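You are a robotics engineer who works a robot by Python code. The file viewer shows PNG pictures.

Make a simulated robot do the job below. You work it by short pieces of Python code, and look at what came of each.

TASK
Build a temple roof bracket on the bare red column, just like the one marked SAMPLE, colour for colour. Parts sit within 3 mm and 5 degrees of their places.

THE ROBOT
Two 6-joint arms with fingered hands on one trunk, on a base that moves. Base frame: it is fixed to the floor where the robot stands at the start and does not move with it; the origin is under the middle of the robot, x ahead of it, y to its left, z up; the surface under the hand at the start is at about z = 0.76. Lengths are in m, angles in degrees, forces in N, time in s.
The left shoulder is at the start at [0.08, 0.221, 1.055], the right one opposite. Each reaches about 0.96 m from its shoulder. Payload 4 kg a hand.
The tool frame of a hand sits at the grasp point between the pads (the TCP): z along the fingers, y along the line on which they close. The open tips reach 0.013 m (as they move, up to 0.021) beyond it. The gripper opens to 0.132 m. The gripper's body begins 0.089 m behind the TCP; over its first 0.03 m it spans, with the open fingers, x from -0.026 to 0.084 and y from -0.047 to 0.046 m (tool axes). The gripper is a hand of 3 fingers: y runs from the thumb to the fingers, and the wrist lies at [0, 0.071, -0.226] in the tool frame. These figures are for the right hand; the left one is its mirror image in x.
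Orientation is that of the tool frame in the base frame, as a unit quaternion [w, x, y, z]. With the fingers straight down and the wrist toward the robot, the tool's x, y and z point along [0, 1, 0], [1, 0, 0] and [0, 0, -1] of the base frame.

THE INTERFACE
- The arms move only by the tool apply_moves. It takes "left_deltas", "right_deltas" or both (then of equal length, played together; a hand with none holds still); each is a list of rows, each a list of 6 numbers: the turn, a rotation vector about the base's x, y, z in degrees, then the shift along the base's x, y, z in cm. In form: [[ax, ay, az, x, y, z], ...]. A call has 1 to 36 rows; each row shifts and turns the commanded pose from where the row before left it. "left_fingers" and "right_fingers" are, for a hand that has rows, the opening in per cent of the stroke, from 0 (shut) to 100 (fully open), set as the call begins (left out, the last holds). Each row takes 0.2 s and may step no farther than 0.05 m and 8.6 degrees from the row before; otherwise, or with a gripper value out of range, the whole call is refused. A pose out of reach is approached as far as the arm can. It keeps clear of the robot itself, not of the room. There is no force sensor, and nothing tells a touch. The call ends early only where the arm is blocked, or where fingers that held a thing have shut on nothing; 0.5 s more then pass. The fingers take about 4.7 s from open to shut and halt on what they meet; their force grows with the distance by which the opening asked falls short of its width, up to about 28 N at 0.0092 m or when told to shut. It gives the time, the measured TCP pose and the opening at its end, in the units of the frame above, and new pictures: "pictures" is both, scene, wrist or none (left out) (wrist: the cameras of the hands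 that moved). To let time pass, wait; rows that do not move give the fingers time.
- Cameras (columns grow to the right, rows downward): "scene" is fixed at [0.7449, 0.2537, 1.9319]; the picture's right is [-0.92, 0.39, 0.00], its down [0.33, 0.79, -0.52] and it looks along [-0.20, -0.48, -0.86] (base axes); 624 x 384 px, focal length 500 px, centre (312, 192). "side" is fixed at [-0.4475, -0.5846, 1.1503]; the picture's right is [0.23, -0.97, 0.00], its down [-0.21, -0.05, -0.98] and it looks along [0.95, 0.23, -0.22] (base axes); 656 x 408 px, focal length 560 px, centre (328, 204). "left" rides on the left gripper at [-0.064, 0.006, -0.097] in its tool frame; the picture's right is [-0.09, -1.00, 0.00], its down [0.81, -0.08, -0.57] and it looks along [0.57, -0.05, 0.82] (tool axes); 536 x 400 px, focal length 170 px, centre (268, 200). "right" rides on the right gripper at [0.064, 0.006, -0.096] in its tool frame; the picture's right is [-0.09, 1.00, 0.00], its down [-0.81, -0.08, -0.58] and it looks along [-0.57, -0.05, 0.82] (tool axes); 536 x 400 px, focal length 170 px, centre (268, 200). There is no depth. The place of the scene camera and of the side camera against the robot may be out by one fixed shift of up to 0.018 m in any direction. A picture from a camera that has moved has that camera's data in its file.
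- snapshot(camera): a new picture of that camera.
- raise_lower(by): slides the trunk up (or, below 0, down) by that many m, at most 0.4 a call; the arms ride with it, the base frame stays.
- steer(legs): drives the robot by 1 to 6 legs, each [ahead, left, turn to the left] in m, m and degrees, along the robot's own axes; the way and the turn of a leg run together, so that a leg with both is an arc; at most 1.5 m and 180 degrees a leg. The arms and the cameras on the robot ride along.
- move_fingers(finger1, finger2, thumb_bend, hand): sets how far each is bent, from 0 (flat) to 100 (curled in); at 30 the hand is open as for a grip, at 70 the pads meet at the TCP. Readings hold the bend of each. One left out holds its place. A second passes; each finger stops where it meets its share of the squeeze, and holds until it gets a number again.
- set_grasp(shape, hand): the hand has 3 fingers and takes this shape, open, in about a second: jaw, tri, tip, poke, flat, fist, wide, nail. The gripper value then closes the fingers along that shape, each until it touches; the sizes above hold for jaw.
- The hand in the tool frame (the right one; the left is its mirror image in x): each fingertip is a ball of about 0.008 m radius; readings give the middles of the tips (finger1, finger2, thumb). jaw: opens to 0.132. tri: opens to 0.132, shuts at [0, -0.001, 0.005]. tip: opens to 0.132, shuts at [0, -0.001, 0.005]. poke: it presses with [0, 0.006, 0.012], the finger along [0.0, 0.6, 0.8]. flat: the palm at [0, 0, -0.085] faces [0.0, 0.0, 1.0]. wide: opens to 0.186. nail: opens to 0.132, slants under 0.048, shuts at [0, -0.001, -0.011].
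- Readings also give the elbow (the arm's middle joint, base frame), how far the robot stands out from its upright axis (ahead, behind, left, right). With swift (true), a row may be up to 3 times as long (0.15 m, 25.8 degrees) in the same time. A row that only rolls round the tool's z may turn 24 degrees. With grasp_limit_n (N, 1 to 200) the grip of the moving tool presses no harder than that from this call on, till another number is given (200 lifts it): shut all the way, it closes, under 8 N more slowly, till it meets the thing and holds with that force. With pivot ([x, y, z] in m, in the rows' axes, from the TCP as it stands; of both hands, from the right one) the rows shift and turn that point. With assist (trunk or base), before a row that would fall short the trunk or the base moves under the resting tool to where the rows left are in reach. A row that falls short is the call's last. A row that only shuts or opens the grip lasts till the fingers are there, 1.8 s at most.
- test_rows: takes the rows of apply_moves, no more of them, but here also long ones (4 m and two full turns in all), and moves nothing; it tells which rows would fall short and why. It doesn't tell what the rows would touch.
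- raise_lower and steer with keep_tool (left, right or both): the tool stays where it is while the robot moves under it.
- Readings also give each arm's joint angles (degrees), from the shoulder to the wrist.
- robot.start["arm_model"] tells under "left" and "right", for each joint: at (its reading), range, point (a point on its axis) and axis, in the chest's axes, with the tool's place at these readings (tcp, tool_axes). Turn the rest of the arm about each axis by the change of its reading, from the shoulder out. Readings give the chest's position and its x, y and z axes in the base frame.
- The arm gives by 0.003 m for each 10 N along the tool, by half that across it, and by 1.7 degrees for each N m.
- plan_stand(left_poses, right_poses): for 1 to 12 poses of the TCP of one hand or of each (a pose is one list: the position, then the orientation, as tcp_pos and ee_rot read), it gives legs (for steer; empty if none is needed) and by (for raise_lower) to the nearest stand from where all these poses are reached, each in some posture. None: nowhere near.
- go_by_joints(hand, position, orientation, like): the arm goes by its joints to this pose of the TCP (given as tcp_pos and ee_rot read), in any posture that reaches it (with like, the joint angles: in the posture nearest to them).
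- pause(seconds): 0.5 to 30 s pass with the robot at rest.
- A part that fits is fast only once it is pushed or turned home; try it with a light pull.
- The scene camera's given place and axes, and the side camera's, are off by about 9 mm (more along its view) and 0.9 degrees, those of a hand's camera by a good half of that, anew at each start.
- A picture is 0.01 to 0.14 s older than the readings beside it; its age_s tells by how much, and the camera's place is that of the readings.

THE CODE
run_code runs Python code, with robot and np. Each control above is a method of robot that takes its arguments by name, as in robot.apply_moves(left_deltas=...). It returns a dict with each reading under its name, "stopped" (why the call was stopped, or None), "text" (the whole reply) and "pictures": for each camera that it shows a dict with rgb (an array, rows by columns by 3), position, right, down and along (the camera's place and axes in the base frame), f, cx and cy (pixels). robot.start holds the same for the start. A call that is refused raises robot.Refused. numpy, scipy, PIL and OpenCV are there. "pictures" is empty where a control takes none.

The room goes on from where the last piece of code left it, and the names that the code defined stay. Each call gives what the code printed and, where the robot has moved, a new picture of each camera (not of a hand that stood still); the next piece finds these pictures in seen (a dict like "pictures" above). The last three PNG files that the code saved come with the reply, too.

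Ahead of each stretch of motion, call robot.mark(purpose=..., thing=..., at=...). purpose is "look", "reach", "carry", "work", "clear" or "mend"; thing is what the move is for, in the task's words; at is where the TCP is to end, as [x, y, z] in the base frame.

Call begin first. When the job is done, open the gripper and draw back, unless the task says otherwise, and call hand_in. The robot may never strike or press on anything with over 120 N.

Request:
begin()

```text
The code runs in /workdir/runs/start0.
t: 0.0
left_tcp_pos: [0.4458, 0.5982, 0.5098]
left_ee_rot: [-0.004, 0.685, 0.685, 0.247]
left_opening: 0.132
left_shape: jaw
left_bend: [30.0, 30.0, 30.0]
left_fingertips: [[-0.0113, 0.0739, 0.0049], [0.0119, 0.0732, 0.0052], [-0.0008, -0.0754, 0.0038]]
left_joint angles: [39.6, 12.7, 0.0, 89.5, -28.1, -105.1, -39.2]
left_elbow: [0.1723, 0.297, 0.6958]
right_tcp_pos: [0.2567, -0.2229, 1.1132]
right_ee_rot: [0.0, 0.707, 0.707, 0.0]
right_opening: 0.1319
right_shape: jaw
right_bend: [30.0, 30.0, 30.0]
right_fingertips: [[0.0126, 0.0738, 0.0052], [-0.0123, 0.0734, 0.0051], [0.0002, -0.0743, 0.0044]]
right_joint angles: [0.5, 79.0, 0.0, 129.7, 0.4, 111.4, -0.3]
right_elbow: [0.4532, -0.2239, 1.0171]
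trunk travel left (down, up): [-0.307, 0.533]
robot x, y, heading: [-0.001, -0.0001, 0.0]
stands out: [0.53, 0.29, 0.617, 0.292]
chest position: [0.0024, 0.0001, 1.0547]
chest axes: [[1.0, 0.0, -0.0025], [0.0, 1.0, -0.0007], [0.0025, 0.0007, 1.0]]
at 0 s; pictures: scene, right, left, side
```

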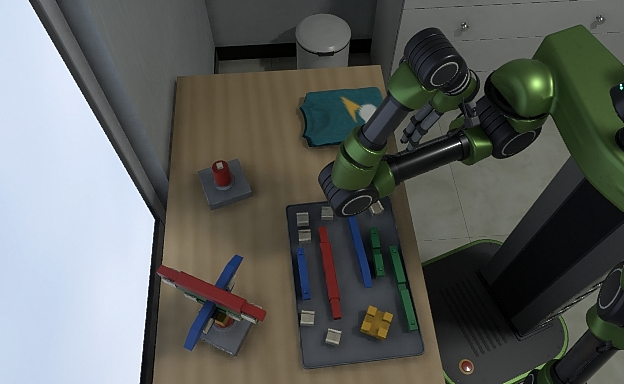

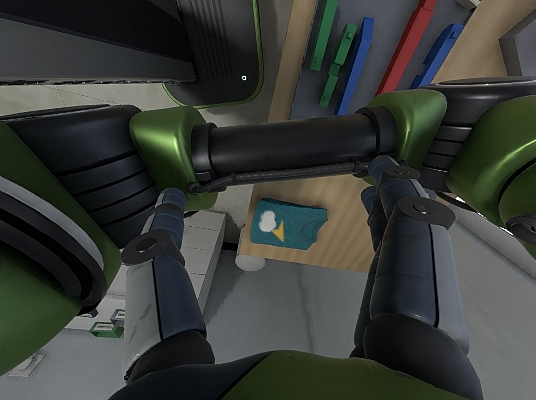

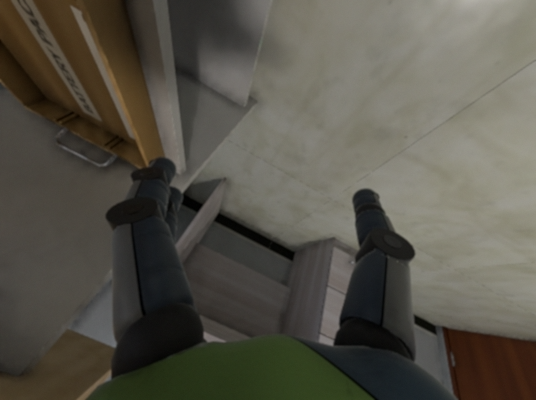

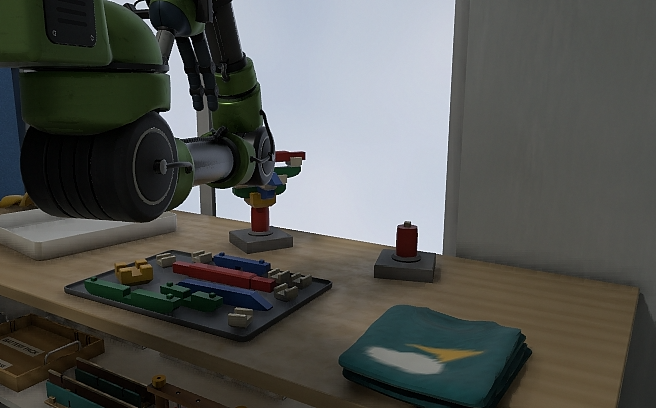

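```python
from PIL import Image
import cv2, json
print(robot.start.keys())
P=robot.start['pictures']
for k,v in P.items():
    print(k,{a:(b if a!='rgb' else b.shape) for a,b in v.items()})
print(robot.start['arm_model'])
def crop(pic,x0,y0,x1,y1,s,name):
    rgb=pic['rgb'] if isinstance(pic,dict) else pic
    im=Image.fromarray(np.clip(rgb,0,255).astype(np.uint8)).crop((x0,y0,x1,y1)).resize(((x1-x0)*s,(y1-y0)*s),Image.BICUBIC); im.save(name)
crop(P['scene'],270,185,440,380,6,'a.png')
crop(P['scene'],140,235,290,375,7,'b.png')
crop(P['side'],50,130,350,350,4,'c.png')
```

```text
dict_keys(['stopped', 'text', 't', 'left_tcp_pos', 'left_ee_rot', 'left_opening', 'left_shape', 'left_bend', 'left_fingertips', 'left_joint angles', 'left_elbow', 'right_tcp_pos', 'right_ee_rot', 'right_opening', 'right_shape', 'right_bend', 'right_fingertips', 'right_joint angles', 'right_elbow', 'trunk travel left (down, up)', 'robot x, y, heading', 'stands out', 'chest position', 'chest axes', 'pictures', 'arm_model'])
scene {'position': array([0.7449, 0.2537, 1.9319]), 'right': array([-0.922 ,  0.3872,  0.    ]), 'down': array([ 0.3311,  0.7885, -0.5183]), 'along': array([-0.2007, -0.4778, -0.8552]), 'f': 500.2, 'cx': 312.0, 'cy': 192.0, 'age_s': 0.051, 'rgb': (384, 624, 3)}
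right {'position': array([ 0.2625, -0.1585,  1.2087]), 'right': array([ 9.958e-01, -9.210e-02,  6.000e-04]), 'down': array([-0.0757, -0.8139,  0.5761]), 'along': array([-0.0526, -0.5737, -0.8173]), 'f': 170.0, 'cx': 268.0, 'cy': 200.0, 'age_s': 0.021, 'rgb': (400, 536, 3)}
left {'position': array([0.4238, 0.5052, 0.5733]), 'right': array([-0.9311, -0.0272, -0.3638]), 'down': array([-0.3134,  0.5702,  0.7594]), 'along': array([ 0.1868,  0.8211, -0.5394]), 'f': 170.0, 'cx': 268.0, 'cy': 200.0, 'age_s': 0.055, 'rgb': (400, 536, 3)}
side {'position': array([-0.4475, -0.5846,  1.1503]), 'right': array([ 0.2314, -0.9729,  0.    ]), 'down': array([-0.2107, -0.0501, -0.9763]), 'along': array([ 0.9498,  0.2259, -0.2166]), 'f': 560.5, 'cx': 328.0, 'cy': 204.0, 'age_s': 0.052, 'rgb': (408, 656, 3)}
{'left': {'at': [39.63, 12.71, 0.0, 89.48, -28.1, -105.07, -39.19], 'range': [[-107.0, 107.0], [-66.0, 124.0], [0.0, 0.0], [2.0, 147.0], [-164.0, 164.0], [-115.0, 115.0], [-172.0, 172.0]], 'point': [[0.0771, 0.22, 0.1041], [0.0774, 0.2201, 0.0005], [0.0967, 0.236, -0.1092], [0.1703, 0.2966, -0.3567], [0.2589, 0.3699, -0.3704], [0.4339, 0.5149, -0.3208], [0.4097, 0.5361, -0.383]], 'axis': [[-0.0025, -0.0007, 1.0], [0.6378, -0.7702, 0.0011], [0.0, 0.0, 0.0], [0.6378, -0.7702, 0.0011], [-0.7524, -0.6233, -0.2133], [0.6403, -0.6158, -0.4592], [0.3451, -0.3035, 0.8882]], 'slides': [False, False, False, False, False, False, False], 'tcp': [0.4436, 0.597, -0.5423], 'tool_axes': [[-0.0626, 0.9367, 0.3444], [0.9392, -0.0614, 0.3378], [0.3376, 0.3446, -0.8759]]}, 'right': {'at': [0.52, 79.0, 0.0, 129.68, 0.36, 111.4, -0.27], 'range': [[-107.0, 107.0], [-66.0, 124.0], [0.0, 0.0], [2.0, 147.0], [-164.0, 164.0], [-115.0, 115.0], [-172.0, 172.0]], 'point': [[0.0771, -0.2216, 0.1038], [0.0774, -0.2215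, 0.0002], [0.1878, -0.2225, -0.021], [0.4528, -0.2249, -0.0332], [0.4333, -0.2249, 0.081], [0.3211, -0.224, 0.2848], [0.2764, -0.2239, 0.231]], 'axis': [[0.0025, 0.0007, -1.0], [-0.0091, -1.0, -0.0007], [0.0, 0.0, 0.0], [-0.0091, -1.0, -0.0007], [-0.4821, 0.0038, 0.8761], [-0.0037, -1.0, 0.0023], [-0.6398, 0.0006, -0.7685]], 'slides': [False, False, False, False, False, False, False], 'tcp': [0.2513, -0.2238, 0.0589], 'tool_axes': [[0.0, 1.0, 0.0007], [1.0, 0.0, 0.0039], [0.0039, 0.0007, -1.0]]}}
at 0 s; pictures: a.png, b.png, c.png
```

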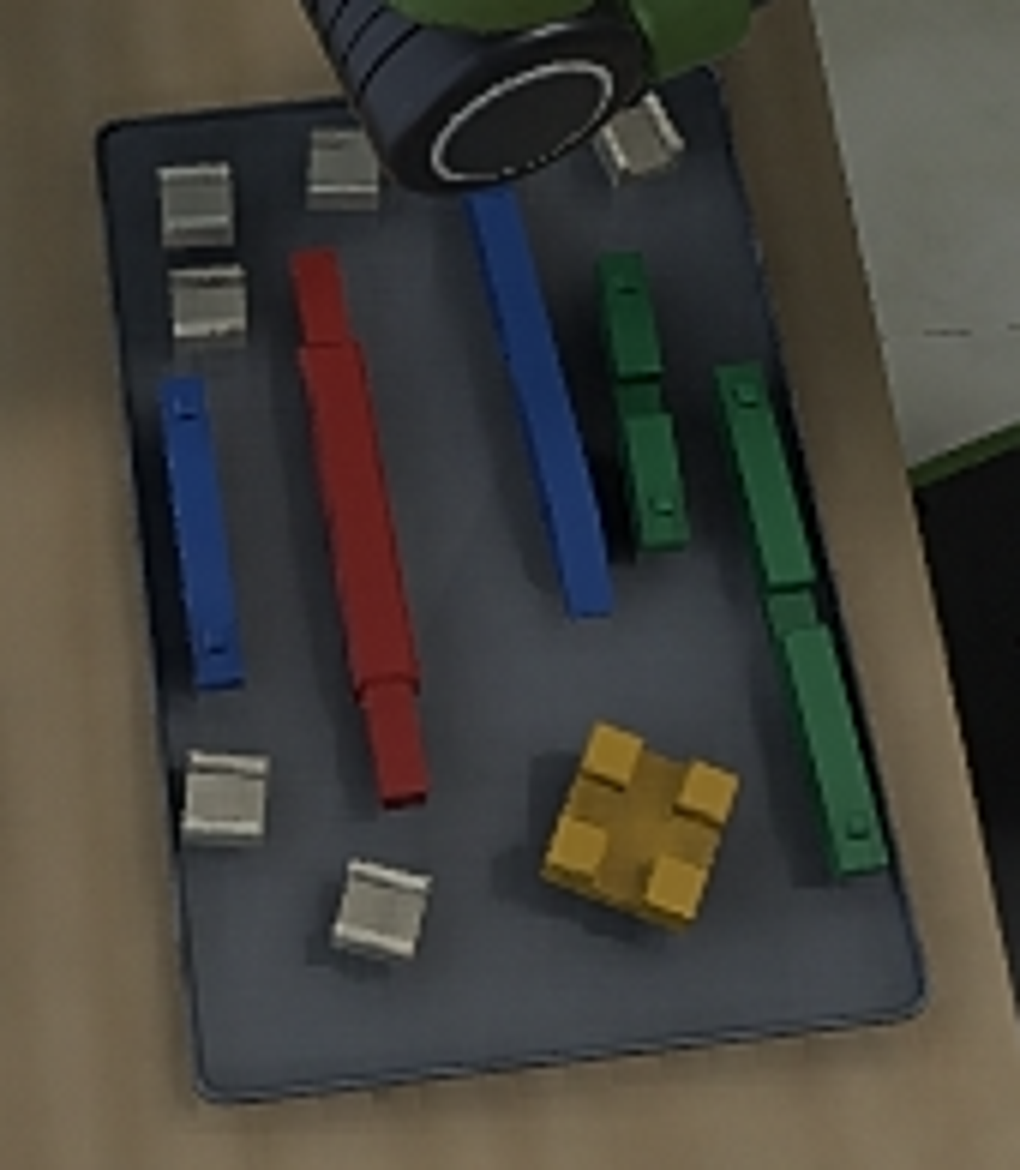

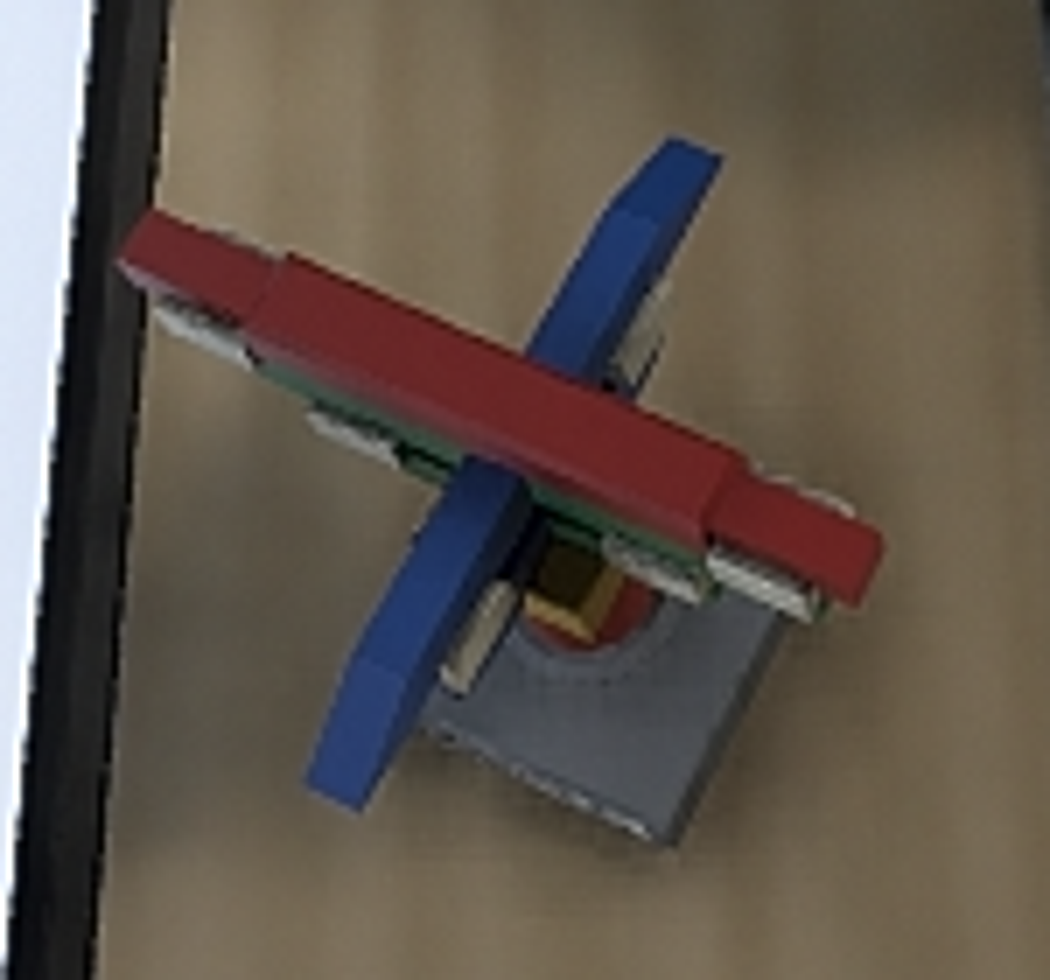

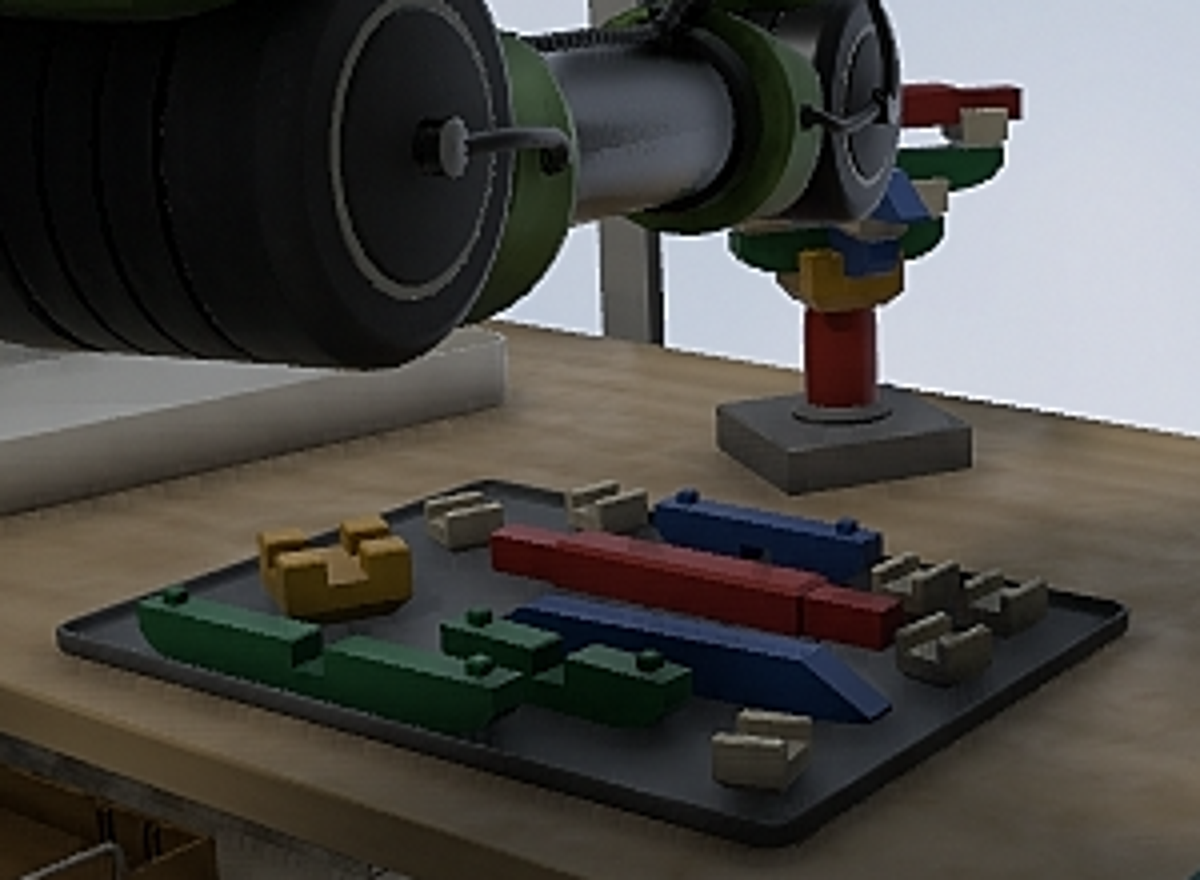

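```python
def cropg(pic,x0,y0,x1,y1,s,name,gain=1.0,gamma=1.0,grid=0):
    rgb=pic['rgb'] if isinstance(pic,dict) else pic
    a=np.clip(rgb.astype(float)/255*gain,0,1)**gamma*255
    a=a[y0:y1,x0:x1].astype(np.uint8)
    a=cv2.resize(a,None,fx=s,fy=s,interpolation=cv2.INTER_CUBIC)
    if grid:
        for x in range((x0//grid+1)*grid,x1,grid):
            X=int((x-x0)*s); cv2.line(a,(X,0),(X,8),(255,255,0),1); cv2.putText(a,str(x),(X-12,20),0,0.4,(255,255,0),1)
        for y in range((y0//grid+1)*grid,y1,grid):
            Y=int((y-y0)*s); cv2.line(a,(0,Y),(8,Y),(255,255,0),1); cv2.putText(a,str(y),(10,Y+4),0,0.4,(255,255,0),1)
    if name: Image.fromarray(a).save(name)
    return a
s1=robot.snapshot(camera='scene')['pictures']['scene']
s2=robot.snapshot(camera='scene')['pictures']['scene']
print(np.abs(s1['rgb'].astype(int)-s2['rgb']).mean(), np.abs(s1['rgb'].astype(int)-P['scene']['rgb']).mean())
cropg(P['scene'],185,145,265,220,12,'a.png',1.5,0.8,10)
cropg(P['side'],360,205,450,290,12,'b.png',1.5,0.8,10)
cropg(P['right'],280,0,536,130,5,'c.png',1.5,0.8,20)
def ray(p,u,v):
    d=p['along']+p['right']*(u-p['cx'])/p['f']+p['down']*(v-p['cy'])/p['f']; return d/np.linalg.norm(d)
def onz(p,u,v,z):
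    d=ray(p,u,v); return p['position']+d*(z-p['position'][2])/d[2]
def proj(p,X):
    d=np.asarray(X)-p['position']; z=d@p['along']
    return np.stack([p['cx']+p['f']*(d@p['right'])/z,p['cy']+p['f']*(d@p['down'])/z],-1)
def tri(obs):
    A=np.zeros((3,3));b=np.zeros(3)
    for p,u,v in obs:
        d=ray(p,u,v);M=np.eye(3)-np.outer(d,d);A+=M;b+=M@p['position']
    X=np.linalg.solve(A,b)
    return X,[np.round(proj(p,X)-[u,v],1) for p,u,v in obs]
np.set_printoptions(precision=4,suppress=True,linewidth=160)
print(tri([(P['scene'],220,164.5),(P['side'],407.5,222)]))
print(tri([(P['scene'],270+748/6,185+392/6),(P['side'],50+478/4,130+660/4)]))
print(tri([(P['scene'],270+858/6,185+825/6),(P['side'],50+175/4,130+592/4)]))
print(tri([(P['scene'],270+187/6,185+405/6),(P['side'],50+847/4,130+522/4)]))
print(tri([(P['scene'],270+215/6,185+640/6),(P['side'],50+687/4,130+492/4)]))
import time
```

```text
0.8214546051460114 0.8211457776887464
(array([ 0.6796, -0.4938,  0.8706]), [array([2.3, 3.7]), array([ 4.4, -2.9])])
(array([ 0.3513, -0.134 ,  0.8016]), [array([3.8, 2.5]), array([ 6.7, -1.5])])
(array([0.395 , 0.0407, 0.8001]), [array([4.4, 2.4]), array([ 6.5, -0.7])])
(array([ 0.5674, -0.2174,  0.8004]), [array([3.2, 3.1]), array([ 5.1, -1.9])])
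(array([ 0.5943, -0.1201,  0.8002]), [array([3.7, 3.2]), array([ 5.3, -1.6])])
at 0 s; pictures: a.png, b.png, c.png
```

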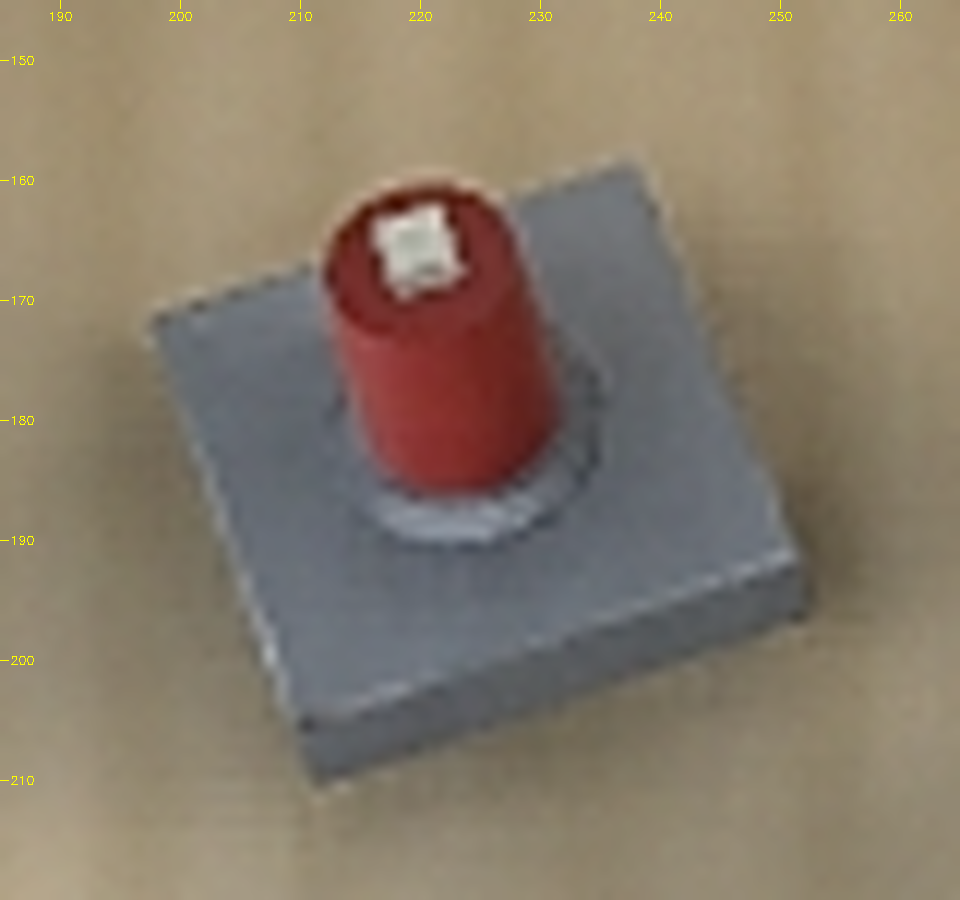

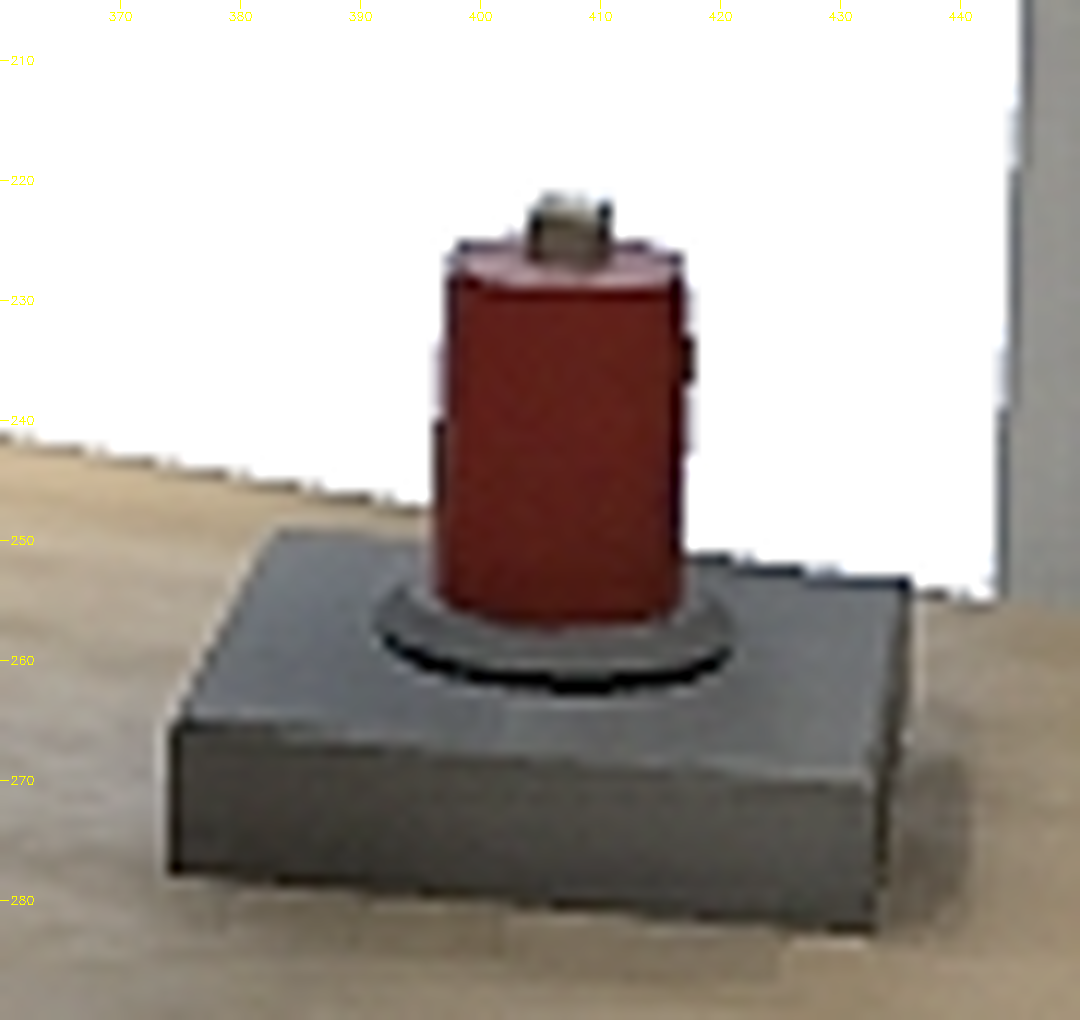

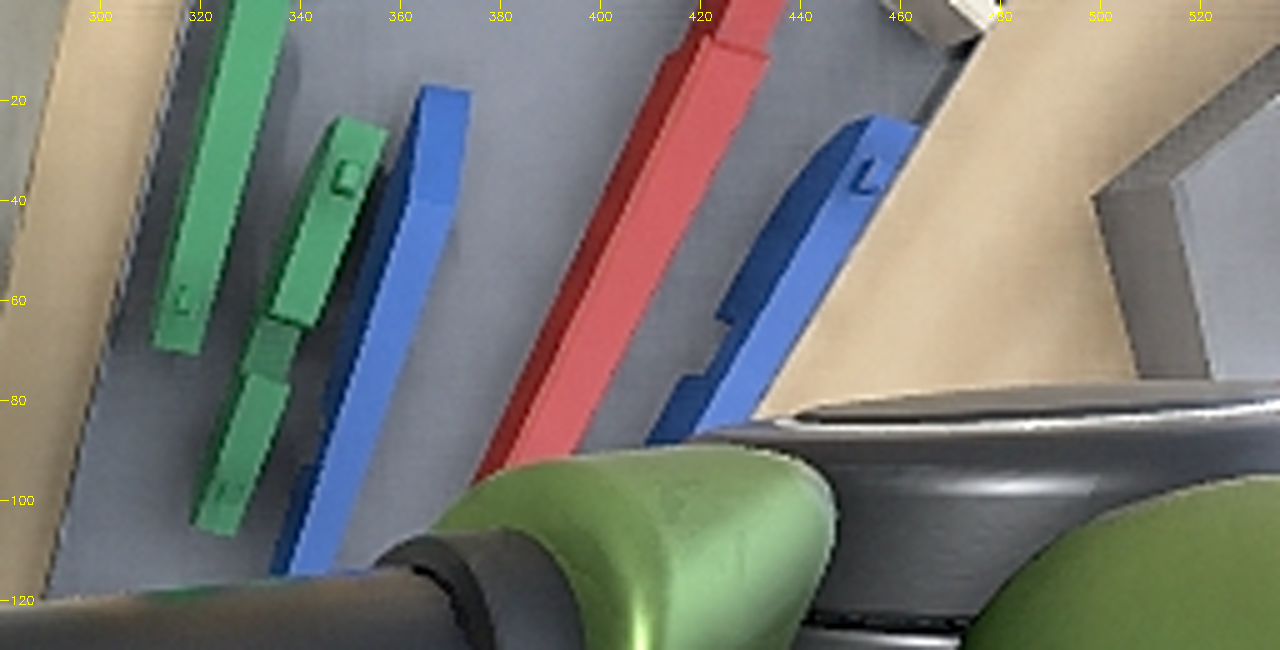

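```python
from scipy.spatial.transform import Rotation as Rot
from scipy.optimize import least_squares
S=P['scene'];D=P['side'];H0=P['right']
def ang(a,b): d=b-a; return np.degrees(np.arctan2(d[1],d[0])), np.linalg.norm(d)
print('table',[onz(S,*q,0.765) for q in [(177,76),(381,65),(445,383),(153,383)]])
print('tray',[onz(S,*q,0.775) for q in [(286,205),(390,195),(425,354),(303,369)]])
b=[onz(S,*q,0.795) for q in [(197.2,171.5),(238,158.3),(251.5,191),(209.7,205.3)]]
print('base',b,[ang(b[i],b[(i+1)%4]) for i in range(4)])
a=onz(S,140+135/7,235+235/7,0.985);c=onz(S,140+870/7,235+565/7,0.985);print('red sample',a,c,ang(a,c),(a+c)/2)
a=onz(S,140+695/7,235+148/7,0.92);c=onz(S,140+332/7,235+797/7,0.92);print('blue sample',a,c,ang(a,c),(a+c)/2)
def T(u,v,z): return onz(S,270+u/6,185+v/6,z)
for n,p,q in [('red',(312,250),(403,797)),('sb',(182,378),(219,682)),('sg',(618,254),(663,543)),('lg',(737,365),(863,866)),('lb',(492,195),(590,614))]:
    a=T(*p,0.795);c=T(*q,0.795);print(n,(a+c)/2,ang(a,c))
for p in [(197,198),(208,300),(345,163),(643,130),(227,793),(383,905),(642,820)]:
    print(T(*p,0.79))
AM=robot.start['arm_model']
def fk(q,side='right',chest=None,full=False):
    m=AM[side]; R=np.eye(3); t=np.zeros(3); pts=[]
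    for i in range(7):
        ax=np.array(m['axis'][i]); p=np.array(m['point'][i])
        pts.append(R@p+t)
        if np.linalg.norm(ax)<0.5: continue
        Ri=Rot.from_rotvec(ax/np.linalg.norm(ax)*np.radians(q[i]-m['at'][i])).as_matrix()
        t=R@(p-Ri@p)+t; R=R@Ri
    pos=R@np.array(m['tcp'])+t; Rt=R@np.array(m['tool_axes']).T
    cp=np.array(robot.start['chest position']) if chest is None else np.array(chest[0])
    cR=np.array(robot.start['chest axes']).T if chest is None else np.array(chest[1]).T
    if full: return cR@pos+cp,cR@Rt,[cR@p+cp for p in pts]
    return cR@pos+cp,cR@Rt
print(fk(robot.start['right_joint angles'],full=True))
for k in ['right_tcp_pos','right_ee_rot','right_joint angles','chest position','chest axes','right_fingertips']: print(k,repr(robot.start[k]))
import os; print(os.cpu_count())
```

```text
table [array([ 0.6994, -0.9611,  0.765 ]), array([ 0.0806, -0.7535,  0.765 ]), array([0.391, 0.172, 0.765]), array([ 0.9874, -0.0785,  0.765 ])]
tray [array([ 0.5529, -0.3821,  0.775 ]), array([ 0.2833, -0.3026,  0.775 ]), array([0.4037, 0.1011, 0.775 ]), array([0.6703, 0.0245, 0.775 ])]
base [array([ 0.7413, -0.5629,  0.795 ]), array([ 0.6249, -0.5615,  0.795 ]), array([ 0.6253, -0.4467,  0.795 ]), array([ 0.7405, -0.4476,  0.795 ])] [(np.float64(179.3512578118696), np.float64(0.116411624811887)), (np.float64(89.77514978926328), np.float64(0.11485966284767794)), (np.float64(-0.4466472861798588), np.float64(0.11523010197862828)), (np.float64(-89.63876528495328), np.float64(0.11528087060283082))]
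red sample [ 0.8781 -0.2279  0.985 ] [ 0.7152 -0.0542  0.985 ] (np.float64(133.16054333084153), np.float64(0.2381869015783869)) [ 0.7967 -0.141   0.985 ]
blue sample [ 0.7183 -0.2217  0.92  ] [ 0.8769 -0.0714  0.92  ] (np.float64(43.462020055883166), np.float64(0.21846237233381238)) [ 0.7976 -0.1465  0.92  ]
red [ 0.5253 -0.1612  0.795 ] (np.float64(75.07120248092336), np.float64(0.23815485503045716))
sb [ 0.5858 -0.1792  0.795 ] (np.float64(74.24594632613312), np.float64(0.13156122550348165))
sg [ 0.3962 -0.1622  0.795 ] (np.float64(71.54678941534996), np.float64(0.13072388425446216))
lg [ 0.3794 -0.0564  0.795 ] (np.float64(75.49045830452022), np.float64(0.2110415044793038))
lb [ 0.435  -0.1777  0.795 ] (np.float64(76.57617278793266), np.float64(0.19125834531397273))
[ 0.5293 -0.3209  0.79  ]
[ 0.5435 -0.2739  0.79  ]
[ 0.4635 -0.312   0.79  ]
[ 0.3367 -0.2766  0.79  ]
[ 0.6172 -0.0752  0.79  ]
[ 0.5792 -0.0126  0.79  ]
[ 0.4741 -0.0037  0.79  ]
(array([ 0.2538, -0.2237,  1.1131]), array([[-0.0014,  1.    ,  0.0017],
       [ 1.    ,  0.0014, -0.    ],
       [-0.    ,  0.0017, -1.    ]]), [array([ 0.0798, -0.2214,  1.1585]), array([ 0.0798, -0.2214,  1.0549]), array([ 0.1901, -0.2224,  1.0334]), array([ 0.4551, -0.2247,  1.0205]), array([ 0.4359, -0.2246,  1.1348]), array([ 0.3241, -0.2236,  1.3388]), array([ 0.2793, -0.2236,  1.2851])])
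right_tcp_pos [0.2567, -0.2229, 1.1132]
right_ee_rot [0.0, 0.707, 0.707, 0.0]
right_joint angles [0.5, 79.0, 0.0, 129.7, 0.4, 111.4, -0.3]
chest position [0.0024, 0.0001, 1.0547]
chest axes [[1.0, 0.0, -0.0025], [0.0, 1.0, -0.0007], [0.0025, 0.0007, 1.0]]
right_fingertips [[0.0126, 0.0738, 0.0052], [-0.0123, 0.0734, 0.0051], [0.0002, -0.0743, 0.0044]]
2
at 0 s; pictures: none, as the robot has not moved
```

```python
def Rdown(yaw):  # yaw = heading of the tool's y axis
    c,s=np.cos(np.radians(yaw)),np.sin(np.radians(yaw))
    y=np.array([c,s,0]);z=np.array([0,0,-1.]);return np.stack([np.cross(y,z),y,z],1)
def quat(R):
    q=Rot.from_matrix(R).as_quat(); return [q[3],q[0],q[1],q[2]]
def qR(q): return Rot.from_quat([q[1],q[2],q[3],q[0]]).as_matrix()
IDX=[0,1,3,4,5,6]; RNG=np.array(AM['right']['range'])
def _rod(ax,a):
    K=np.array([[0,-ax[2],ax[1]],[ax[2],0,-ax[0]],[-ax[1],ax[0],0]]);return np.eye(3)+np.sin(a)*K+(1-np.cos(a))*K@K
_m=AM['right'];_ax=[np.array(_m['axis'][i])/np.linalg.norm(_m['axis'][i]) for i in IDX];_pt=[np.array(_m['point'][i]) for i in IDX];_at=np.array(_m['at'])[IDX]
_Rt=Rot.from_matrix(np.array(_m['tool_axes']).T).as_matrix()
def fkj(q,cp):
    R=np.eye(3);t=np.array(cp,float);A=[];Pp=[]
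    for i in range(6):
        A.append(R@_ax[i]);Pp.append(R@_pt[i]+t)
        Ri=_rod(_ax[i],np.radians(q[i]-_at[i]));t=R@(_pt[i]-Ri@_pt[i])+t;R=R@Ri
    p=R@np.array(_m['tcp'])+t;A=np.array(A);Pp=np.array(Pp)
    J=np.vstack([np.cross(A,p-Pp).T,A.T])
    return p,R@_Rt,J,Pp
def ik(p,R,q0,cp=(0.0024,0,1.0547),it=60):
    q=np.array(q0,float)
    for k in range(it):
        pp,RR,J,_=fkj(q,cp);e=np.r_[p-pp,Rot.from_matrix(R@RR.T).as_rotvec()*0.3];J[3:]*=0.3
        if np.linalg.norm(e)<2e-4: return q,True
        dq=np.degrees(J.T@np.linalg.solve(J@J.T+1e-5*np.eye(6),e));m=np.abs(dq).max()
        if m>15:dq*=15/m
        q=np.clip(q+dq,RNG[IDX,0],RNG[IDX,1])
    return q,False
for name,p in [('col lo',(0.683,-0.505,0.88)),('col hi',(0.683,-0.505,1.03)),('col +x',(0.735,-0.505,0.95)),('col -y',(0.683,-0.595,1.0)),('yellow',(0.474,0,0.79)),('blk',(0.337,-0.277,0.79)),('lg',(0.38,-0.056,0.79))]:
    print(name)
    for yaw in range(-180,180,30):
        q,ok=ik(np.array(p),Rdown(yaw),[0,60,80,0,90,np.clip(-yaw,-150,150)])
        q2,ok2=ik(np.array(p),Rdown(yaw),[0,60,80,0,90,np.clip(yaw,-150,150)])
        print('  ',yaw,ok,np.round(q),ok2,np.round(q2),'elbow',fkj(q if ok else q2,(0,0,1.055))[3][2])
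```

```text
26.  -4. 108.  33.] False [  31.  106.    2. -114.  115. -100.] elbow [ 0.3765 -0.4044  1.1935]
   -30 False [ 17. 102.   2.  13. 115.  29.] False [ 27.  89.  27. -17. 109. -15.] elbow [ 0.4106 -0.3948  1.0874]
   0 False [ 15. 103.   2.  39. 115.  36.] False [ 15. 103.   2.  39. 115.  36.] elbow [ 0.4217 -0.313   1.1781]
   30 False [ 15. 106.   2.  90. 115.  65.] False [ 20. 105.   2. 141. 113. 111.] elbow [ 0.4076 -0.3417  1.1915]
   60 False [ 19. 124.   2. 140.  97. 100.] False [ 19.  90.  36. 131. 115.  73.] elbow [ 0.432 -0.344  1.091]
   90 False [ 15. 124.   2. 133.  93.  73.] True [ 19.  81.  55. 138. 114.  45.] elbow [ 0.4324 -0.3464  1.0343]
   120 False [ 21.  77.  66. 155. 108.  23.] True [ 21.  77.  66. 155. 108.  23.] elbow [ 0.4255 -0.3573  1.0056]
   150 False [  5.  95.   2.  56. 115. -81.] False [ 24.  75.  72. 164. 107.   3.] elbow [ 0.4159 -0.3755  0.9941]
col +x
   -180 True [ 26.  72.  59.  16. -94. 161.] False [ -1.  90.  17.  83. 115. -84.] elbow [ 0.4092 -0.3822  0.9769]
   -150 False [ 10.  97.   2.  -0. 115. 137.] False [ 16. 124.   2. 164.  64. -43.] elbow [ 0.355  -0.3025  1.297 ]
   -120 False [ 16.  78.  27. -14. 108.  82.] True [  29.   90.   20. -138.  105.  -76.] elbow [ 0.405  -0.4036  1.0946]
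   -90 False [ 16.  83.  26.  -9. 108.  57.] False [  29.   94.   12. -140.  112. -103.] elbow [ 0.4037 -0.3991  1.1189]
   -60 False [ 17.  84.  26.  -3. 108.  36.] False [ 31.  89.  25. -74. 114. -59.] elbow [ 0.3985 -0.4165  1.0863]
   -30 False [ 17.  84.  27.  11. 108.  26.] False [ 24.  85.  26. -13. 108. -11.] elbow [ 0.4222 -0.3737  1.0609]
   0 False [ 13.  98.   2.  32. 115.  32.] False [ 13.  98.   2.  32. 115.  32.] elbow [ 0.4337 -0.3058  1.1448]
   30 False [ 11.  87.  27.  61. 112.  36.] False [ 19.  87.  27. 141. 115. 110.] elbow [ 0.4341 -0.3422  1.0723]
   60 False [  9.  89.  26.  65. 112.  18.] False [ 18.  95.  10. 139. 109.  90.] elbow [ 0.4302 -0.335   1.1238]
   90 False [  6.  88.  25.  64. 112.  -9.] True [ 18.  81.  40. 141. 103.  57.] elbow [ 0.4353 -0.3375  1.0318]
   120 False [  5.  84.  26.  59. 112. -46.] True [ 20.  74.  56. 155.  96.  30.] elbow [ 0.4265 -0.3464  0.9871]
   150 False [  5.  91.   2.  48. 115. -88.] False [ 23.  71.  62. 164.  94.   5.] elbow [ 0.4165 -0.3624  0.9702]
col -y
   -180 False [ 19.  95.  17.  -5. 110. 152.] False [  6. 102.   2. 117. 112. -57.] elbow [ 0.4343 -0.2601  1.1699]
   -150 False [ 13.  86.  17.   7. 110. 142.] False [ 34.  84.  56. 164. 115. -42.] elbow [ 0.3882 -0.4346  1.0511]
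   -120 False [ 17.  94.   2.  -6. 115.  91.] False [  37.   95.   18. -137.  112.  -81.] elbow [ 0.3717 -0.4467  1.1241]
   -90 False [ 22.  84.  27.  -4. 108.  59.] False [  37.   95.   17. -141.  115. -106.] elbow [ 0.3741 -0.4426  1.1267]
   -60 False [ 24.  86.  27.   5. 108.  40.] False [ 38. 102.   2. -70. 115. -63.] elbow [ 0.3594 -0.4418  1.1736]
   -30 False [ 21. 100.   2.  22. 115.  39.] False [ 32.  85.  27.  -7. 110.  -8.] elbow [ 0.3966 -0.4218  1.0597]
   0 False [ 20. 102.   2.  49. 115.  46.] False [ 20. 102.   2.  49. 115.  46.] elbow [ 0.416  -0.3422  1.1685]
   30 False [ 21. 104.   2.  98. 115.  72.] False [ 27. 102.   2. 142. 110. 108.] elbow [ 0.3976 -0.3824  1.172 ]
   60 False [ 26. 102.   2. 139. 104.  84.] False [ 26. 101.   5. 139. 105.  83.] elbow [ 0.401  -0.3797  1.1662]
   90 True [ 27.  84.  42. 144. 103.  48.] True [ 27.  84.  42. 144. 103.  48.] elbow [ 0.4144 -0.3904  1.0538]
   120 True [ 29.  78.  55. 160.  98.  22.] True [ 29.  78.  55. 160.  98.  22.] elbow [ 0.4061 -0.4019  1.0165]
   150 False [  8.  95.   2.  64. 115. -74.] False [ 32.  76.  61. 164.  98.  -1.] elbow [ 0.395  -0.4181  1.0049]
yellow
   -180 False [ -34.   25.  133. -164.  115.   17.] True [ -34.   25.  126.  -24. -115. -163.] elbow [ 0.239  -0.1111  0.7331]
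   -150 False [  -6.  124.    2.  -71.   41. -142.] False [ -29.   24.  129. -164.  113.   -0.] elbow [ 0.2431 -0.1296  0.7294]
   -120 False [ -24.   25.  126. -155.  115.  -18.] False [ -24.   25.  126. -155.  115.  -18.] elbow [ 0.2567 -0.1415  0.7335]
   -90 False [ -21.   28.  120. -135.  115.  -35.] False [ -21.   28.  120. -135.  115.  -35.] elbow [ 0.2765 -0.1459  0.7442]
   -60 False [ -19.   33.  113. -117.  115.  -50.] False [ -19.   33.  113. -117.  115.  -50.] elbow [ 0.302  -0.1421  0.7631]
   -30 False [ -19.   40.  104. -104.  115.  -64.] False [ -19.   40.  104. -104.  115.  -64.] elbow [ 0.3321 -0.1334  0.7917]
   0 False [-18.  48.  93. -95. 115. -80.] False [-18.  48.  93. -95. 115. -80.] elbow [ 0.3647 -0.1256  0.831 ]
   30 False [ -20.   57.   70. -107.  115. -107.] False [-35.  80.  17.  64. 115.  62.] elbow [ 0.3863 -0.0071  1.0296]
   60 False [-33.  86.   6.  47. 115.  28.] False [-40.  47.  93.  95. 115.  80.] elbow [ 0.3079 -0.027   0.8291]
   90 False [-39.  40. 102. 102. 115.  61.] False [-40.  39. 104. 104. 115.  64.] elbow [ 0.2841 -0.0507  0.7903]
   120 False [-25.  74.  23.  38. 110. -47.] False [-39.  33. 113. 118. 115.  50.] elbow [ 0.2612 -0.0719  0.7621]
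   150 False [ -15.   87.    2.   18.  115. -109.] False [ -40.   26.  139. -164.  115.   35.] elbow [ 0.2322 -0.0941  0.7361]
blk
   -180 False [  17.    5.  147. -164.  115.   -4.] False [ 15.   5. 147. 164. 115. -12.] elbow [ 0.1466 -0.2397  0.6852]
   -150 False [  25.    9.  147. -137.  115.  -15.] False [-17. 103.   2.  52. 115. 172.] elbow [ 0.4183 -0.1153  1.176 ]
   -120 False [  30.   16.  147. -106.  115.  -20.] False [  30.   16.  147. -106.  115.  -20.] elbow [ 0.1979 -0.2905  0.7048]
   -90 False [ 30.  21. 144. -79. 115. -23.] False [ 30.  21. 144. -79. 115. -23.] elbow [ 0.2274 -0.3064  0.72  ]
   -60 False [ 26.  27. 136. -53. 115. -22.] False [ 26.  27. 136. -53. 115. -22.] elbow [ 0.2609 -0.3087  0.7378]
   -30 False [ 18.  31. 129. -22. 115. -11.] False [ 18.  31. 129. -22. 115. -11.] elbow [ 0.2937 -0.2915  0.7546]
   0 False [  8.  32. 128.  15. 115.   8.] False [  8.  32. 128.  15. 115.   8.] elbow [ 0.3051 -0.2536  0.7566]
   30 False [ -0.  28. 134.  48. 115.  21.] False [ -0.  28. 134.  48. 115.  21.] elbow [ 0.2858 -0.221   0.7411]
   60 False [ -5.  22. 142.  74. 115.  23.] False [ -5.  22. 142.  74. 115.  23.] elbow [ 0.2549 -0.2064  0.723 ]
   90 False [ -6.  17. 147. 100. 115.  21.] False [ -6.  17. 147. 100. 115.  21.] elbow [ 0.2224 -0.2061  0.7076]
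   120 False [ -2.  10. 147. 131. 115.  16.] False [ -2.  10. 147. 131. 115.  16.] elbow [ 0.1817 -0.2171  0.693 ]
   150 False [  6.   5. 147. 161. 115.   7.] False [  29.  119.    2.  -31.  115. -172.] elbow [ 0.3479 -0.3713  1.2707]
lg
   -180 False [ -36.   16.  147. -164.  115.   19.] False [-36.  16. 146. 153. 115.  13.] elbow [ 0.1909 -0.1393  0.7053]
   -150 False [ -29.   15.  147. -164.  115.    1.] False [-37. 124.   2.  39.  56. 153.] elbow [ 0.3083 -0.0475  1.297 ]
   -120 False [ -21.   16.  146. -151.  115.  -14.] False [ -21.   16.  146. -151.  115.  -14.] elbow [ 0.209  -0.1703  0.7058]
   -90 False [ -17.   20.  140. -125.  115.  -26.] False [ -17.   20.  140. -125.  115.  -26.] elbow [ 0.2327 -0.175   0.715 ]
   -60 False [ -15.   25.  133. -102.  115.  -35.] False [ -15.   25.  133. -102.  115.  -35.] elbow [ 0.2627 -0.1717  0.7308]
   -30 False [-16.  31. 124. -79. 115. -40.] False [-16.  31. 124. -79. 115. -40.] elbow [ 0.2954 -0.1596  0.754 ]
   0 False [-19.  39. 112. -53. 115. -37.] False [-19.  39. 112. -53. 115. -37.] elbow [ 0.3264 -0.1342  0.7861]
   30 False [-29.  45. 101.   1. 115.   1.] False [-29.  45. 101.   3. 115.   3.] elbow [ 0.3323 -0.0777  0.8178]
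   60 False [-39.  38. 113.  55. 115.  37.] False [-39.  38. 113.  55. 115.  37.] elbow [ 0.281  -0.0579  0.7835]
   90 False [-42.  31. 125.  81. 115.  39.] False [-42.  31. 125.  81. 115.  39.] elbow [ 0.2439 -0.0716  0.7521]
   120 False [-43.  24. 134. 104. 115.  34.] False [-43.  24. 134. 104. 115.  34.] elbow [ 0.2169 -0.0932  0.7294]
   150 False [-30.  88.   2.  96. 115. -13.] False [   5.  101.    2.  -54.  115. -172.] elbow [ 0.4371 -0.2505  1.1641]
at 0 s; pictures: none, as the robot has not moved
```

```python
def seedA(p,yaw):
    w=np.array(p[:2])+0.071*np.array([np.cos(np.radians(yaw)),np.sin(np.radians(yaw))])-[0.08,-0.221]
    rad=np.degrees(np.arctan2(w[1],w[0]));psi=(yaw-rad+180)%360-180
    return [-rad,50,70,-30*np.sin(np.radians(psi)),-80,np.clip(-psi,-165,165)]
cases=[('col90',(0.683,-0.505),90,(0.88,1.02)),('col90+x',(0.735,-0.505),90,(0.91,0.97)),('col180',(0.683,-0.505),180,(0.89,1.04)),('col180-y',(0.683,-0.595),180,(0.95,1.02)),('col180+y',(0.683,-0.415),180,(0.95,1.02)),
('yel',(0.474,0),135,(0.785,0.9)),('sg',(0.396,-0.162),161.5,(0.785,0.9)),('lg',(0.38,-0.056),165.5,(0.785,0.9)),('sb',(0.586,-0.179),164,(0.785,0.9)),('lb',(0.433,-0.187),166.5,(0.785,0.9)),('red',(0.525,-0.161),165,(0.785,0.9)),
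('b1',(0.529,-0.321),-110,(0.785,0.9)),('b3',(0.4635,-0.312),-112,(0.785,0.9)),('b4',(0.337,-0.277),-170,(0.785,0.9)),('b5',(0.617,-0.075),65,(0.785,0.9)),('b5',(0.617,-0.075),-115,(0.785,0.9)),('b6',(0.579,-0.013),52,(0.785,0.9)),('b6',(0.579,-0.013),-128,(0.785,0.9)),('b1',(0.529,-0.321),70,(0.785,0.9))]
for h in [0.2,0.3,0.38]:
    print('trunk',h)
    for n,xy,yaw,zs in cases:
        out=[]
        for z in zs:
            q,ok=ik(np.r_[xy,z],Rdown(yaw),seedA(xy,yaw),(0.0024,0,1.0547+h));out.append((ok,np.round(q).astype(int).tolist()))
        print('  ',n,yaw,out)
cropg(D,215,140,320,260,9,'a.png',1.6,0.8,10)
cropg(D,100,240,330,345,5,'b.png',2,0.8,10)
cropg(S,380,200,624,384,4,'c.png',1.6,0.7,20)
```

```text
trunk 0.2
   col90 90 [(True, [19, 48, 61, -37, -93, -117]), (True, [19, 57, 67, -39, -105, -126])]
   col90+x 90 [(True, [18, 61, 41, -38, -88, -111]), (True, [18, 63, 45, -38, -93, -116])]
   col180 180 [(True, [28, 42, 74, 18, -80, 154]), (True, [28, 54, 79, 18, -96, 160])]
   col180-y 180 [(True, [35, 54, 62, 22, -81, 148]), (True, [35, 59, 63, 22, -88, 151])]
   col180+y 180 [(True, [20, 41, 87, 13, -90, 164]), (True, [20, 47, 89, 13, -97, 166])]
   yel 135 [(True, [-38, 12, 104, -41, -105, -112]), (False, [-38, 20, 114, -47, -115, -125])]
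   sg 161.5 [(True, [-18, -15, 133, -23, -85, -148]), (True, [-18, -3, 145, -24, -107, -157])]
   lg 165.5 [(True, [-38, -9, 128, -31, -92, -136]), (True, [-38, 2, 139, -33, -111, -148])]
   sb 164 [(True, [-8, 12, 103, -16, -79, -158]), (True, [-8, 21, 113, -15, -96, -163])]
   lb 166.5 [(True, [-10, -10, 129, -15, -82, -159]), (True, [-10, 1, 140, -15, -104, -165])]
   red 165 [(True, [-12, 4, 114, -17, -82, -156]), (True, [-12, 14, 124, -17, -100, -162])]
   b1 -110 [(True, [21, 14, 100, 43, -110, 106]), (False, [21, 22, 110, 49, -115, 120])]
   b3 -112 [(True, [24, 5, 113, 44, -112, 108]), (False, [24, 15, 123, 52, -115, 124])]
   b4 -170 [(True, [20, -26, 140, 19, -80, 153]), (False, [20, -13, 147, 19, -105, 161])]
   b5 65 [(False, [-21, 38, 63, -34, -115, -59]), (False, [-22, 44, 75, -45, -115, -73])]
   b5 -115 [(True, [-9, 23, 88, 32, -86, 129]), (True, [-9, 30, 98, 33, -100, 138])]
   b6 52 [(False, [-27, 38, 65, -24, -115, -38]), (False, [-29, 45, 78, -38, -115, -54])]
   b6 -128 [(True, [-19, 18, 95, 21, -79, 149]), (True, [-19, 25, 105, 21, -95, 155])]
   b1 70 [(False, [4, 17, 97, -45, -115, -94]), (False, [3, 25, 106, -54, -115, -110])]
trunk 0.3
   col90 90 [(True, [19, 46, 48, -38, -81, -108]), (True, [19, 50, 64, -38, -96, -120])]
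   col90+x 90 [(False, [18, 66, 14, -40, -70, -97]), (True, [18, 60, 35, -38, -83, -107])]
   col180 180 [(True, [28, 38, 64, 19, -67, 150]), (True, [28, 45, 77, 18, -86, 156])]
   col180-y 180 [(True, [35, 49, 54, 23, -70, 143]), (True, [35, 52, 60, 22, -78, 147])]
   col180+y 180 [(True, [20, 34, 81, 13, -77, 161]), (True, [20, 38, 86, 13, -86, 164])]
   yel 135 [(True, [-38, 9, 91, -40, -93, -101]), (True, [-38, 12, 106, -42, -107, -114])]
   sg 161.5 [(True, [-18, -18, 118, -24, -68, -141]), (True, [-18, -14, 135, -23, -87, -149])]
   lg 165.5 [(True, [-38, -13, 114, -32, -77, -126]), (True, [-38, -8, 130, -31, -94, -137])]
   sb 164 [(True, [-8, 9, 90, -17, -63, -153]), (True, [-8, 13, 105, -15, -81, -159])]
   lb 166.5 [(True, [-10, -14, 115, -17, -65, -154]), (True, [-10, -9, 131, -15, -84, -160])]
   red 165 [(True, [-12, 0, 101, -19, -66, -151]), (True, [-12, 5, 115, -17, -84, -157])]
   b1 -110 [(True, [21, 11, 87, 40, -98, 95]), (True, [21, 15, 102, 44, -111, 107])]
   b3 -112 [(True, [24, 1, 100, 41, -100, 96]), (True, [24, 6, 115, 44, -114, 109])]
   b4 -170 [(True, [20, -28, 125, 21, -63, 146]), (True, [20, -25, 143, 19, -83, 154])]
   b5 65 [(True, [-20, 40, 42, -29, -111, -48]), (False, [-21, 39, 65, -35, -115, -61])]
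   b5 -115 [(True, [-9, 21, 74, 34, -73, 121]), (True, [-9, 23, 90, 32, -88, 130])]
   b6 52 [(False, [-26, 40, 43, -19, -115, -30]), (False, [-27, 39, 67, -25, -115, -40])]
   b6 -128 [(True, [-19, 15, 82, 23, -64, 143]), (True, [-19, 18, 97, 21, -81, 150])]
   b1 70 [(True, [4, 14, 83, -40, -106, -83]), (False, [4, 18, 98, -45, -115, -96])]
trunk 0.38
   col90 90 [(True, [19, 53, 20, -42, -65, -94]), (True, [19, 46, 57, -37, -88, -113])]
   col90+x 90 [(False, [18, 62, 10, -41, -64, -93]), (False, [18, 66, 10, -41, -68, -95])]
   col180 180 [(True, [28, 38, 50, 22, -54, 144]), (True, [28, 40, 72, 18, -76, 153])]
   col180-y 180 [(True, [35, 49, 40, 26, -57, 137]), (True, [35, 49, 52, 23, -68, 143])]
   col180+y 180 [(True, [20, 31, 73, 14, -66, 159]), (True, [20, 33, 80, 13, -76, 161])]
   yel 135 [(True, [-38, 9, 77, -40, -83, -93]), (True, [-38, 9, 96, -40, -98, -105])]
   sg 161.5 [(True, [-18, -18, 105, -27, -56, -134]), (True, [-18, -18, 124, -24, -74, -143])]
   lg 165.5 [(True, [-38, -13, 101, -34, -66, -119]), (True, [-38, -12, 120, -31, -82, -130])]
   sb 164 [(True, [-8, 10, 76, -20, -50, -148]), (True, [-8, 10, 95, -16, -69, -155])]
   lb 166.5 [(True, [-10, -14, 101, -19, -52, -149]), (True, [-10, -13, 120, -16, -70, -156])]
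   red 165 [(True, [-12, 1, 87, -21, -53, -146]), (True, [-12, 1, 106, -18, -71, -153])]
   b1 -110 [(True, [21, 12, 73, 40, -87, 86]), (True, [21, 12, 92, 41, -102, 98])]
   b3 -112 [(True, [24, 2, 86, 40, -89, 87]), (True, [24, 2, 105, 41, -104, 100])]
   b4 -170 [(True, [20, -27, 111, 24, -51, 140]), (True, [20, -28, 131, 20, -68, 148])]
   b5 65 [(False, [-20, 47, 17, -26, -94, -39]), (False, [-20, 38, 51, -30, -115, -52])]
   b5 -115 [(True, [-9, 23, 57, 37, -61, 111]), (True, [-9, 21, 80, 33, -78, 124])]
   b6 52 [(False, [-26, 46, 19, -16, -101, -24]), (False, [-26, 38, 52, -20, -115, -33])]
   b6 -128 [(True, [-19, 17, 67, 27, -52, 136]), (True, [-19, 16, 87, 22, -70, 145])]
   b1 70 [(True, [4, 16, 68, -38, -95, -74]), (True, [4, 15, 89, -41, -111, -87])]
at 0 s; pictures: a.png, b.png, c.png
```

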